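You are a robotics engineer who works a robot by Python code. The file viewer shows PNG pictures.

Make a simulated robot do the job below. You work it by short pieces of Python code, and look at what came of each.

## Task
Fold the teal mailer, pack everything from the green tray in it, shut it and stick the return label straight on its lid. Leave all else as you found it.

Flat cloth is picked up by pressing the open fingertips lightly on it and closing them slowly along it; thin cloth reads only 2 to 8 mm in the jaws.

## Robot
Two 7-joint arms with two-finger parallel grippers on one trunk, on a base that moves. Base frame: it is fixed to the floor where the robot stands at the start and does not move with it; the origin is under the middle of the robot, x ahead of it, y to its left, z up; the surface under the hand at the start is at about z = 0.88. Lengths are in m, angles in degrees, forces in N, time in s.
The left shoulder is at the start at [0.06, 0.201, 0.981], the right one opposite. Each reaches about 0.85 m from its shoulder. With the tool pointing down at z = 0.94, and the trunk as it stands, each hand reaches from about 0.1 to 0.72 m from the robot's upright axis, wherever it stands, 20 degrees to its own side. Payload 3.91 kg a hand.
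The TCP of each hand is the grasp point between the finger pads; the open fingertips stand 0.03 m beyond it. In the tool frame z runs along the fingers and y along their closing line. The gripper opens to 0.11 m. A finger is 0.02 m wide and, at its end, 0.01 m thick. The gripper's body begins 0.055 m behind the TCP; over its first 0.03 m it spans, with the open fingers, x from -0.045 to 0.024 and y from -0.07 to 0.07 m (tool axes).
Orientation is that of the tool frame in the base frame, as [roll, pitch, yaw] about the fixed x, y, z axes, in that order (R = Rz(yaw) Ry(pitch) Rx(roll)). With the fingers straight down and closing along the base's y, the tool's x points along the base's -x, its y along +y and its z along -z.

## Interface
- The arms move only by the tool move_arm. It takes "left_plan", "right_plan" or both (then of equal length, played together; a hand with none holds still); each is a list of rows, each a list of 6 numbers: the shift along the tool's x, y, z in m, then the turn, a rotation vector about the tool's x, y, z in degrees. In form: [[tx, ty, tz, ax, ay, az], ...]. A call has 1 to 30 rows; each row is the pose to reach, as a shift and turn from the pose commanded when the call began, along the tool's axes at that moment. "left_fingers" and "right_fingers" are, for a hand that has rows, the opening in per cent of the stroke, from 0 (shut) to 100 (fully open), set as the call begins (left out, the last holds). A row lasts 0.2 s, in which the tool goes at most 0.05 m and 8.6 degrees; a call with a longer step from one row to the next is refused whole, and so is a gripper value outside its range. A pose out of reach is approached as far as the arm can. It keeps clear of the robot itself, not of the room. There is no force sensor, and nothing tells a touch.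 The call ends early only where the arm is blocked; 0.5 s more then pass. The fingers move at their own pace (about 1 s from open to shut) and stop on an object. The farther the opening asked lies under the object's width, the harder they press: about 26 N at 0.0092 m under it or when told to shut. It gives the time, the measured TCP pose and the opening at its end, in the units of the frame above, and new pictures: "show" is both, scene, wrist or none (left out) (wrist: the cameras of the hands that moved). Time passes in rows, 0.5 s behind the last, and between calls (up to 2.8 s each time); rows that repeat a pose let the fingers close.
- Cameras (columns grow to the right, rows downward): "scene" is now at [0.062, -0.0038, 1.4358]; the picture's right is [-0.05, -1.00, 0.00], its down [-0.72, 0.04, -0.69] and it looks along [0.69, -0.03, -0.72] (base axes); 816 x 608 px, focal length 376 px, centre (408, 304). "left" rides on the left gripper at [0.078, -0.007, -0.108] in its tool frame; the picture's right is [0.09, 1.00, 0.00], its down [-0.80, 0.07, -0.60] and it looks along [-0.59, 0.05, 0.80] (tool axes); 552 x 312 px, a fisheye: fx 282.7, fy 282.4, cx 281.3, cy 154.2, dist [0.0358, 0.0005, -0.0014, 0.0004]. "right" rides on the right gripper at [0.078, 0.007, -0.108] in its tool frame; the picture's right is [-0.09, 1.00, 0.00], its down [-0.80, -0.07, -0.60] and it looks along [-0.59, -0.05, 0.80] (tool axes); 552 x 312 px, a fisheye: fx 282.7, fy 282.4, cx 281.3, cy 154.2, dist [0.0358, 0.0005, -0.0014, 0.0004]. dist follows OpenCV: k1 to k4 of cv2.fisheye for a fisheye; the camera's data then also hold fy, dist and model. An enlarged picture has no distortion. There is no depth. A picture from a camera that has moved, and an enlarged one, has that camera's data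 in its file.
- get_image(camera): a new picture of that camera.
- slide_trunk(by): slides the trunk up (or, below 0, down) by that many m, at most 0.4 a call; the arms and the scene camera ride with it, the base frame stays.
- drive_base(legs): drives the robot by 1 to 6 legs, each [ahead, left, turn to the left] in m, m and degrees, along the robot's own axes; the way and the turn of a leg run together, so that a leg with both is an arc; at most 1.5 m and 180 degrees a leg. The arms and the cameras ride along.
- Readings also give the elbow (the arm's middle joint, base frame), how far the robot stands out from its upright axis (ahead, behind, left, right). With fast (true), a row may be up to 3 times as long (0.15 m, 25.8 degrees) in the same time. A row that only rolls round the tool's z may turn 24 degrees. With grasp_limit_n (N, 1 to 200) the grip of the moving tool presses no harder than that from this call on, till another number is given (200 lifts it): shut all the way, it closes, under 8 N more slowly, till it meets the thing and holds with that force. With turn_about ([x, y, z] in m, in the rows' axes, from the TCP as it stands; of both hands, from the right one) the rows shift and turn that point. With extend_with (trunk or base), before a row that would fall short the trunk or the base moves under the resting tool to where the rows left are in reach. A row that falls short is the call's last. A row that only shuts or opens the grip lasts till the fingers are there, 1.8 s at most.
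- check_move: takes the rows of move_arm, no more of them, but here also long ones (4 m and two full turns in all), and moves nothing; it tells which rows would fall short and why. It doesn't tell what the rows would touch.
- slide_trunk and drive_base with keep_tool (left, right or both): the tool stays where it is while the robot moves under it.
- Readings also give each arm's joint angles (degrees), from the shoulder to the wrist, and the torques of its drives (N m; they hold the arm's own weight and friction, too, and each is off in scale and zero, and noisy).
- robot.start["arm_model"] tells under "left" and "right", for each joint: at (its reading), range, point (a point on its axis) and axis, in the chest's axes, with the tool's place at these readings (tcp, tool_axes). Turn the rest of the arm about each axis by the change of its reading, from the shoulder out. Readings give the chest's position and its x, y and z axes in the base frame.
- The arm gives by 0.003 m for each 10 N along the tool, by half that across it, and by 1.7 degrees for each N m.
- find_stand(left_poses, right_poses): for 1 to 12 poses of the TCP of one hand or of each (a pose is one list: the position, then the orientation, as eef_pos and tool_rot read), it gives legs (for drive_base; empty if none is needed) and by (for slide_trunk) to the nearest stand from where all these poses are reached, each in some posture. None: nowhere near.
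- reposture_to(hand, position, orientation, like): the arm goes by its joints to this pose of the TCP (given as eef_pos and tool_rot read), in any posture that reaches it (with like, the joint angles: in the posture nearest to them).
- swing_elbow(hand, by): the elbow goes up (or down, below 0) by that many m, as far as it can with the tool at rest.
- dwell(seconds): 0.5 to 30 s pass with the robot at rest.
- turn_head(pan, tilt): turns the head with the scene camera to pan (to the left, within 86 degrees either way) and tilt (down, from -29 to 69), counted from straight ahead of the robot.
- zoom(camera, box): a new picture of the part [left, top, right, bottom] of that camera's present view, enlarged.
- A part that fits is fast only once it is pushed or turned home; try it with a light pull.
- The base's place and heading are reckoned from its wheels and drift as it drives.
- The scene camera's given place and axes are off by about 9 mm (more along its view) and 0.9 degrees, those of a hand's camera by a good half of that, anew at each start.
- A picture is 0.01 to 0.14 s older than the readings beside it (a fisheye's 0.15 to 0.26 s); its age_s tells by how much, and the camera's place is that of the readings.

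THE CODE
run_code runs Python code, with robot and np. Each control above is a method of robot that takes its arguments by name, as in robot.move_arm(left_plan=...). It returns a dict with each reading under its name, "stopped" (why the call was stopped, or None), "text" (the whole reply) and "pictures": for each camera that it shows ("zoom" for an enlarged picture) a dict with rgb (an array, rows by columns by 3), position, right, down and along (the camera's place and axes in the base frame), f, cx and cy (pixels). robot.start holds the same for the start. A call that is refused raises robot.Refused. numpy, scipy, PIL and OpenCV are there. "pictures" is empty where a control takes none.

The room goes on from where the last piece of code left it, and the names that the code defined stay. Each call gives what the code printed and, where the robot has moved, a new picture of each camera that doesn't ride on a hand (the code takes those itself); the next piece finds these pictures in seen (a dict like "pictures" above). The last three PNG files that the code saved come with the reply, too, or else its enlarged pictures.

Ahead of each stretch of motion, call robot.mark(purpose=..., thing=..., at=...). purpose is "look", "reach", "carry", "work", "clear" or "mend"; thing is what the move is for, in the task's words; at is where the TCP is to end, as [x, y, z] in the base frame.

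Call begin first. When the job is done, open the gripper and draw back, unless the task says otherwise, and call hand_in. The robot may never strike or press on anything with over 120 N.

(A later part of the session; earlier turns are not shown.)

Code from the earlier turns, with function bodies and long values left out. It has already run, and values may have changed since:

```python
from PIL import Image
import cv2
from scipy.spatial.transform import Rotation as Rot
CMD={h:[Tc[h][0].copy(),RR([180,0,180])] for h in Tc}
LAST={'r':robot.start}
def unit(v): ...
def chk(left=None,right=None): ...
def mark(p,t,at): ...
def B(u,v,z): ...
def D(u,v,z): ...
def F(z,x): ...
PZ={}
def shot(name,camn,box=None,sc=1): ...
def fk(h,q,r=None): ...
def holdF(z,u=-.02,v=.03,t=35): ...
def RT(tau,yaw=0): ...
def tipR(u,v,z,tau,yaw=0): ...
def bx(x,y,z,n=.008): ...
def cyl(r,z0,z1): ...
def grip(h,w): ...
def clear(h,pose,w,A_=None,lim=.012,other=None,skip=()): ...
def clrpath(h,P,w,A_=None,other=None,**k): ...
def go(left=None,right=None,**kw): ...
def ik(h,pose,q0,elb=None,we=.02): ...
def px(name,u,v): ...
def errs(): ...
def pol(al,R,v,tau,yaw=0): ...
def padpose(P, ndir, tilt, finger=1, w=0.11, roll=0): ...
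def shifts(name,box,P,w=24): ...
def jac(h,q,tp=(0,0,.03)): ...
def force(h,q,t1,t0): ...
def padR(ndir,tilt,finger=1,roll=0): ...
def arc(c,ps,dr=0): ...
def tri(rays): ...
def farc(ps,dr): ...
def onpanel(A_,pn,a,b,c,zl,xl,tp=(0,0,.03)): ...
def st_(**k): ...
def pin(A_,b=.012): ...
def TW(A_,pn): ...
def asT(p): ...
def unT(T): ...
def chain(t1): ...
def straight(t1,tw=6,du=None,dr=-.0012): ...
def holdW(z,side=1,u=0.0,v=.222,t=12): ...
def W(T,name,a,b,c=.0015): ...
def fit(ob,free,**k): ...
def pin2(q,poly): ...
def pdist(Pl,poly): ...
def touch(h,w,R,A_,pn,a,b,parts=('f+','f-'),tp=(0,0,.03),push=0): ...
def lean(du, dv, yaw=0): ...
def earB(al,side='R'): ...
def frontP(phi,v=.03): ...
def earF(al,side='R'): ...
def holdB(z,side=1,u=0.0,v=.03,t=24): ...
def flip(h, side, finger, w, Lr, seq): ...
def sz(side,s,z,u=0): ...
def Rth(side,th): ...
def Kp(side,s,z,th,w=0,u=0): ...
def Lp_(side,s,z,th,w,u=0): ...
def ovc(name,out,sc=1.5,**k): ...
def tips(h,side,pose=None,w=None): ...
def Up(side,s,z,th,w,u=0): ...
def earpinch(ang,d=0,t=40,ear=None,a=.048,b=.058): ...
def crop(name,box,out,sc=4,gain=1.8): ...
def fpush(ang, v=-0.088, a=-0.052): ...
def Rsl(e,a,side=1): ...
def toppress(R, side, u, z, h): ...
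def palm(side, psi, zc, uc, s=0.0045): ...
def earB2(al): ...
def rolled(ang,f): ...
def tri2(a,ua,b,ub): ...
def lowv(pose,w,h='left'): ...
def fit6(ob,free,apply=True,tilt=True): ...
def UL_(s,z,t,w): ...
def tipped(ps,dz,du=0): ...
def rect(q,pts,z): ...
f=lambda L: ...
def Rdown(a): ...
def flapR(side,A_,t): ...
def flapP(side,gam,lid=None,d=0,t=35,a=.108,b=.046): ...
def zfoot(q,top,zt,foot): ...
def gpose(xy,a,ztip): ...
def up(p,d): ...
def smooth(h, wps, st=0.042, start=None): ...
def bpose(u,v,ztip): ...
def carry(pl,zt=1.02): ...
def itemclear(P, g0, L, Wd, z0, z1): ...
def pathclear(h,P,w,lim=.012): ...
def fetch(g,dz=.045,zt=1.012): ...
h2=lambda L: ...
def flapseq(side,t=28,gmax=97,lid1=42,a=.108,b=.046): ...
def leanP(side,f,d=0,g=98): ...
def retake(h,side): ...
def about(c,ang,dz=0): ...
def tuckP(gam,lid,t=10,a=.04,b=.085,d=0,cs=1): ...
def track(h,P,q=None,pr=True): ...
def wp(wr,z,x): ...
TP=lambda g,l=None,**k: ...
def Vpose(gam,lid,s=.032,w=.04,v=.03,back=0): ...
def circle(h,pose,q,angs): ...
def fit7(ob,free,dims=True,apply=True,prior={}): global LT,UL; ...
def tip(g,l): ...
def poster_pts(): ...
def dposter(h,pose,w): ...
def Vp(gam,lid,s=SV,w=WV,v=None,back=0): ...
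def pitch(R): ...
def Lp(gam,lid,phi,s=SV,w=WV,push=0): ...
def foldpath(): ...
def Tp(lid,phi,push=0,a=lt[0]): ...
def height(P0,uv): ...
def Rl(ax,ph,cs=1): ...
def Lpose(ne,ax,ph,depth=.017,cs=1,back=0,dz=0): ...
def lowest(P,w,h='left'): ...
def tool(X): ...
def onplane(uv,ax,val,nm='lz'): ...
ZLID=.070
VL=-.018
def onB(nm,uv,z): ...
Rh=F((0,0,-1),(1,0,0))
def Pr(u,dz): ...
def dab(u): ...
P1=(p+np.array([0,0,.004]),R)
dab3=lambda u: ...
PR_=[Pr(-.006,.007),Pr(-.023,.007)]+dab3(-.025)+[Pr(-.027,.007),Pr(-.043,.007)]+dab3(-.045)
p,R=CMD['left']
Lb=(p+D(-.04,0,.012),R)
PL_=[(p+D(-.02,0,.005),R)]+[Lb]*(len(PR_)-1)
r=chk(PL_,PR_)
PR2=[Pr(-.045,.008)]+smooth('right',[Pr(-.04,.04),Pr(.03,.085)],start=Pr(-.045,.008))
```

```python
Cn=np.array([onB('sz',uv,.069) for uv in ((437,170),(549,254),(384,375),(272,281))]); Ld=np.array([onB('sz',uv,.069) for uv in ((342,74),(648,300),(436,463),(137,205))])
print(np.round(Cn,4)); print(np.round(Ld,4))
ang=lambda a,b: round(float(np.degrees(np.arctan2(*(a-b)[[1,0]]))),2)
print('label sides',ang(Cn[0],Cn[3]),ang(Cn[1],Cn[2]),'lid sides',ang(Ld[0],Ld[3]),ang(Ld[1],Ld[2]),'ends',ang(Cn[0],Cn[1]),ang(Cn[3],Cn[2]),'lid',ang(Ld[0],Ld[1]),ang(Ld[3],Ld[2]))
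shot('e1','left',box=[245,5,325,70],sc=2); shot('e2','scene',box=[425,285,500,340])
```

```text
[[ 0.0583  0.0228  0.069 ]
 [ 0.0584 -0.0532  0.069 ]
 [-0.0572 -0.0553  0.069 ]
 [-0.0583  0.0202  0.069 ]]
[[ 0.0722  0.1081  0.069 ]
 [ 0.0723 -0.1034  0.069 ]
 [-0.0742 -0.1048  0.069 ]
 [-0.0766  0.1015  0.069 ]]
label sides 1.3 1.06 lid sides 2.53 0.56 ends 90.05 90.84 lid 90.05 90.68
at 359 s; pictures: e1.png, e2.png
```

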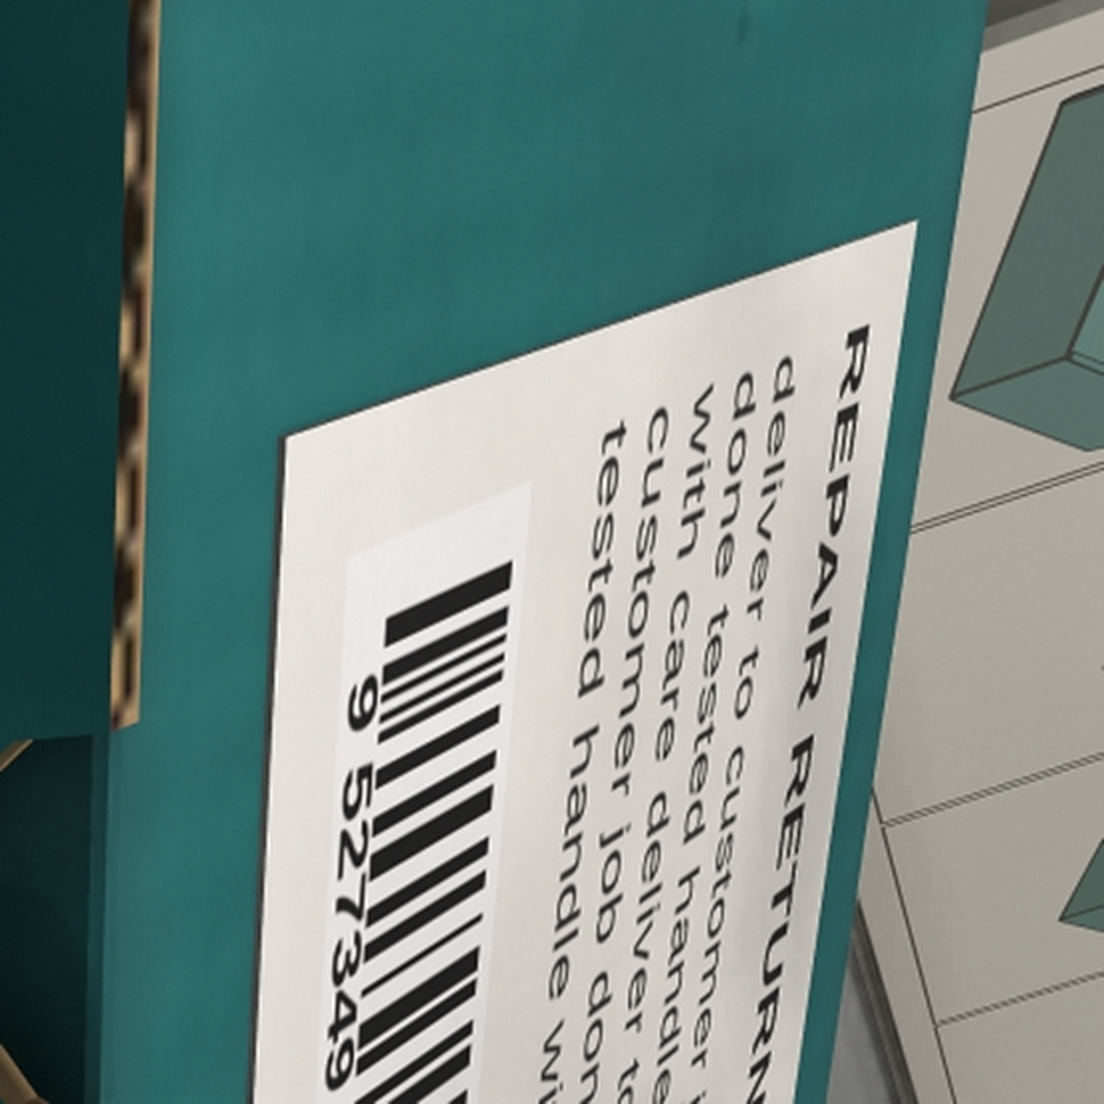

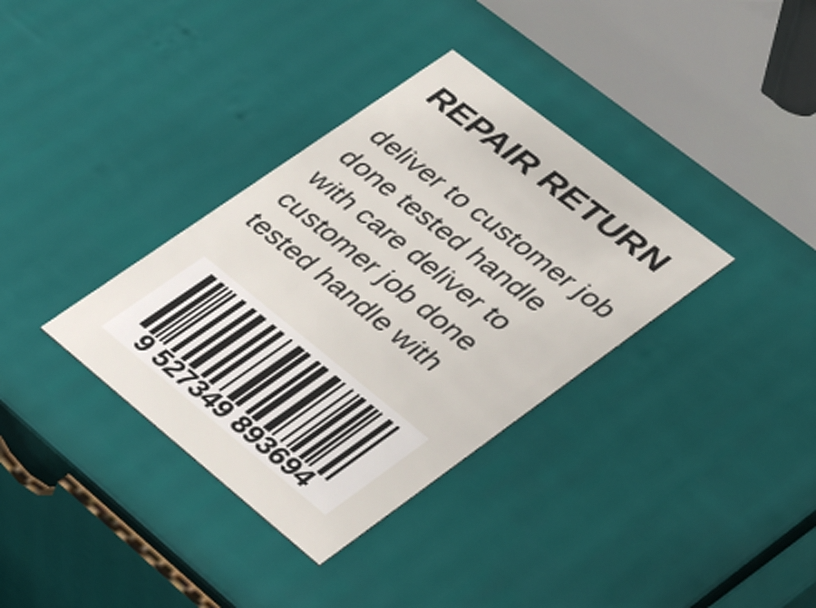

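```python
p,R=CMD['left']; pr,Rr_=CMD['right']
Lf=(np.array([.44,-.04,1.11]),Rl(unit(np.array([.87,-.5,0])),35,1)); Rf=(np.array([.50,-.40,1.15]),Rr_)
PL_=smooth('left',[(p+np.array([-.015,.025,.05]),R),Lf]); PR_=smooth('right',[(pr+np.array([-.02,-.02,.05]),Rr_),Rf])
print(pathclear('left',PL_,.11,lim=.03),pathclear('right',PR_,.11,lim=.03))
r=chk(PL_,PR_); assert 'every row is in reach' in r['text']
mark('clear','teal mailer',Lf[0])
go(PL_,PR_,lf=100,rf=100)
shot('sf','scene',sc=1.4); shot('sz','scene',box=[380,250,540,390])
Image.fromarray(robot.start['pictures']['scene']['rgb']).resize((1142,851)).save('o1.png')
```

```text
{} {}
every row is in reach
Traceback (most recent call last):
  File "code28", line 7, in go
    k=max(nst(prev[h],PL[h][i],.049,8.5) for h in PL)
  File "code28", line 7, in <genexpr>
    k=max(nst(prev[h],PL[h][i],.049,8.5) for h in PL)
          ~~~^^^^^^^^^^^^^^^^^^^^^^^^^^^
  File "code9", line 15, in nst
    def nst(A,B,st=.04,sa=8): return max(1,int(np.ceil(max(np.linalg.norm(B[0]-A[0])/st,ang(A[1],B[1])/sa)-1e-6)))
                                                                                        ~~~^^^^^^^^^^^
  File "code236", line 3, in <lambda>
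    ang=lambda a,b: round(float(np.degrees(np.arctan2(*(a-b)[[1,0]]))),2)
                          ~~~~~^^^^^^^^^^^^^^^^^^^^^^^^^^^^^^^^^^^^^^^
TypeError: only length-1 arrays can be converted to Python scalars
at 359 s; pictures: scene
```

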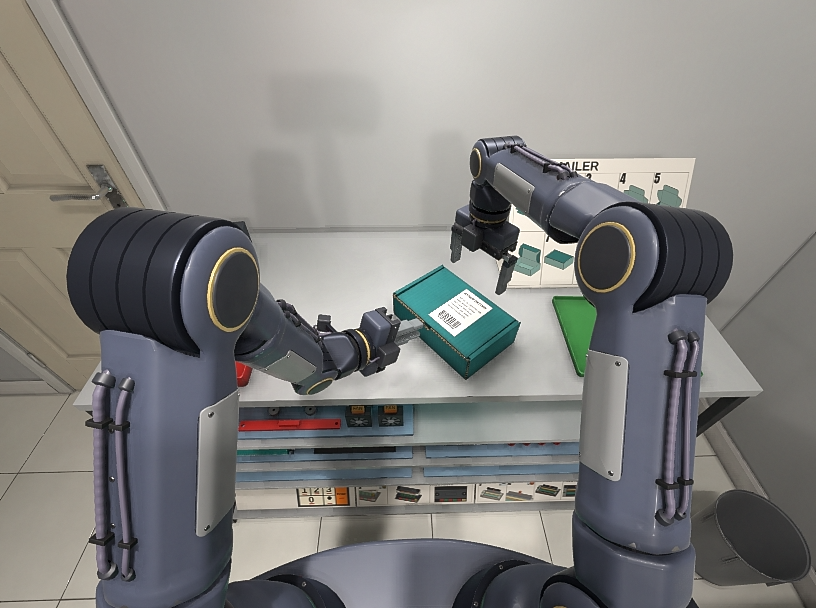

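```python
def ang(Ra,Rb): return float(np.degrees(Rot.from_matrix(Ra.T@Rb).magnitude()))
mark('clear','teal mailer',Lf[0])
go(PL_,PR_,lf=100,rf=100)
shot('sf','scene',sc=1.4); shot('sz','scene',box=[380,250,540,390])
Image.fromarray(robot.start['pictures']['scene']['rgb']).resize((1142,851)).save('o1.png')
```

```text
left pos [ 0.4405 -0.0378  1.1085] err mm [ 0.5  2.2 -1.5] rot err [ 0.6  0.5 -0.1] w 0.1098 q [-48.2, 6.0, -38.7, 124.7, -119.8, -11.2, 2.1]
right pos [ 0.5026 -0.4004  1.1533] err mm [ 2.6 -0.4  3.3] rot err [-0.1  0.1 -0.3] w 0.1098 q [-12.6, 21.1, -11.1, 75.4, -16.1, 84.8, -122.9]
at 361 s; pictures: scene, sf.png, sz.png, o1.png
```

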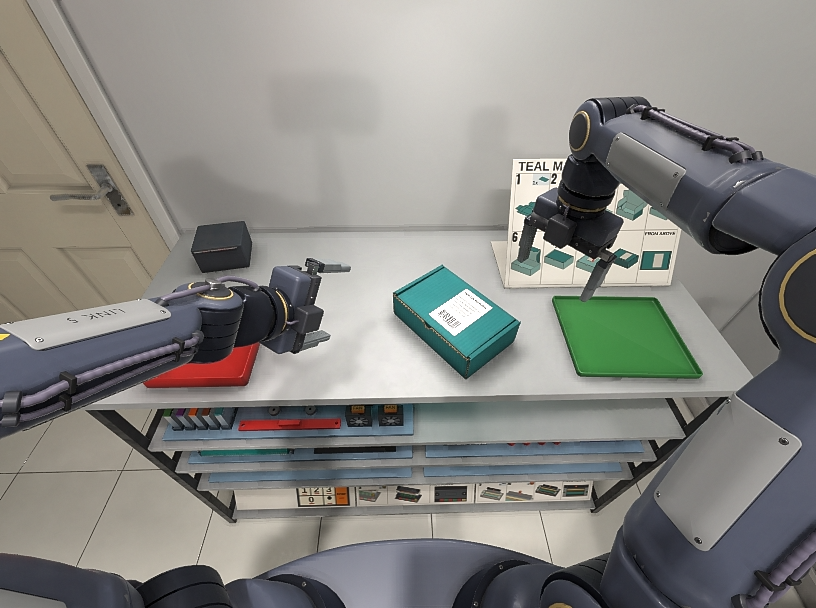

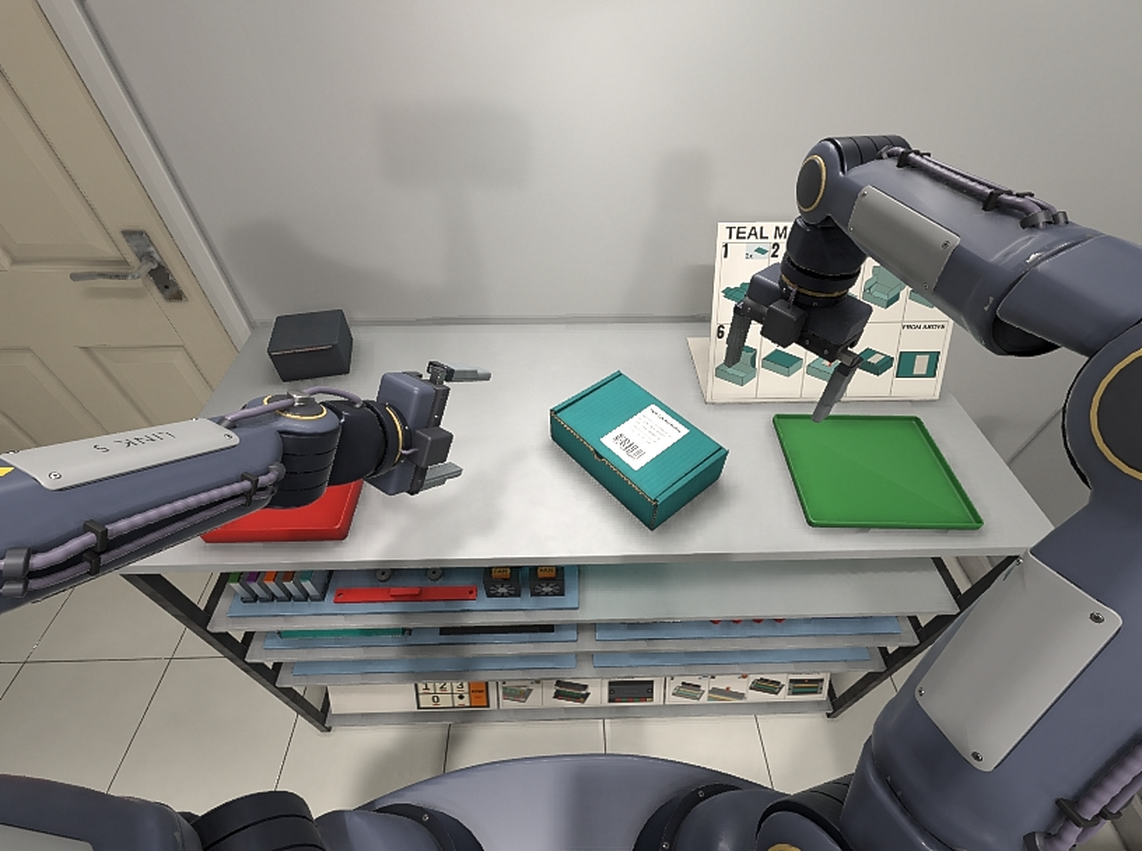

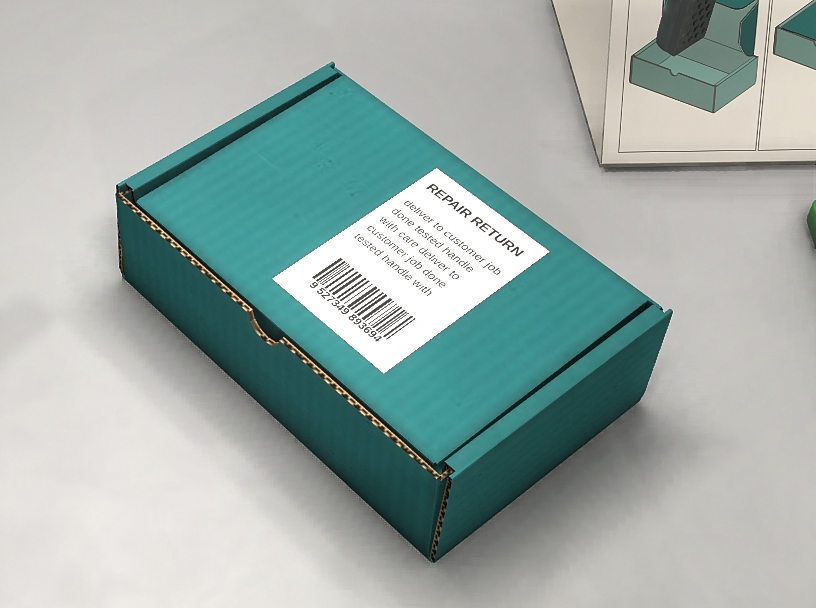

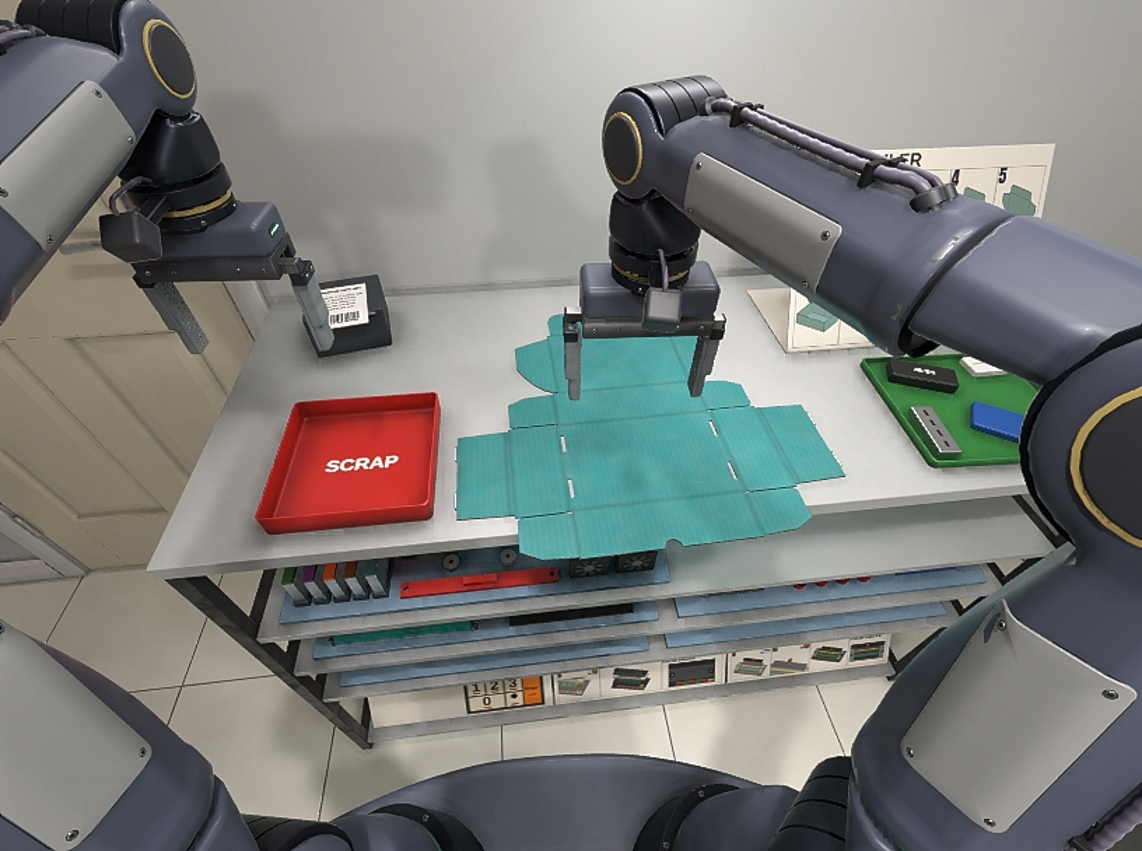

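```python
shot('c0','scene',box=[440,330,500,375])
r=robot.dwell(seconds=5); LAST['r']=r
shot('c1','scene',box=[440,330,500,375])
g0,g1=[cv2.cvtColor(PZ[k]['rgb'],cv2.COLOR_RGB2GRAY).astype(np.float32) for k in('c0','c1')] if 'cv2' in globals() else (None,None)
if g0 is not None: print(cv2.phaseCorrelate(g0[:300],g1[:300]),cv2.phaseCorrelate(g0[300:],g1[300:]))
```

```text
((0.0024739037472159, 0.058283268381757125), 1.009557465682795) ((0.05474160108309434, 0.07010422736075839), 1.0368325571771022)
at 366 s; pictures: scene, c0.png, c1.png
```

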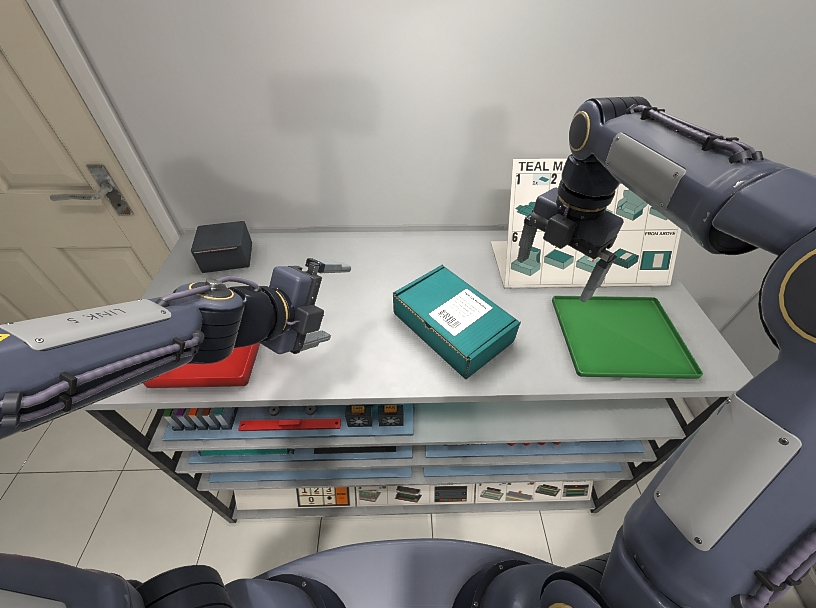

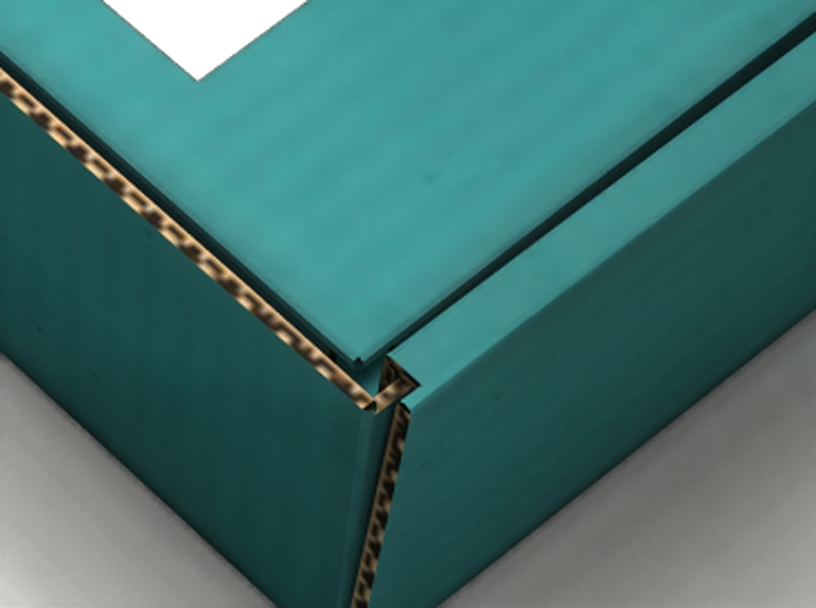

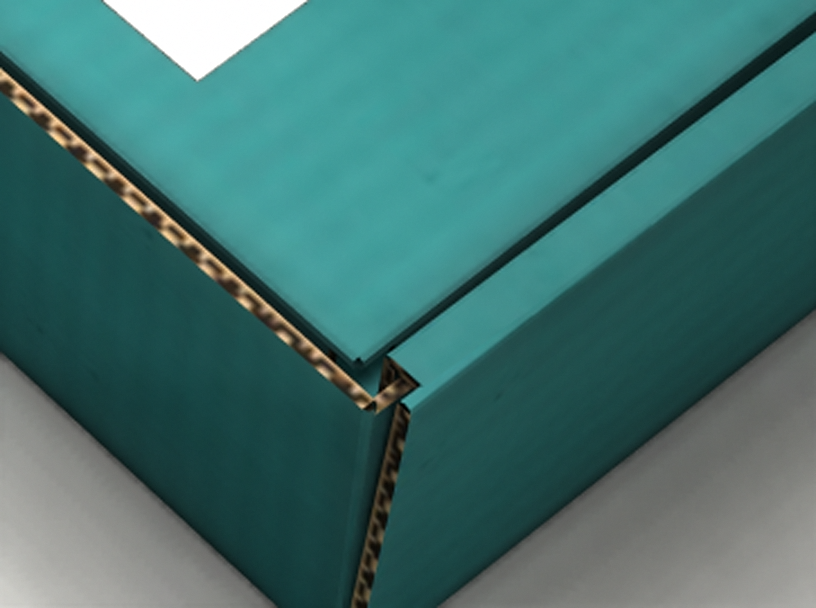

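Request:
hand_in()

```text
Handed in.
```

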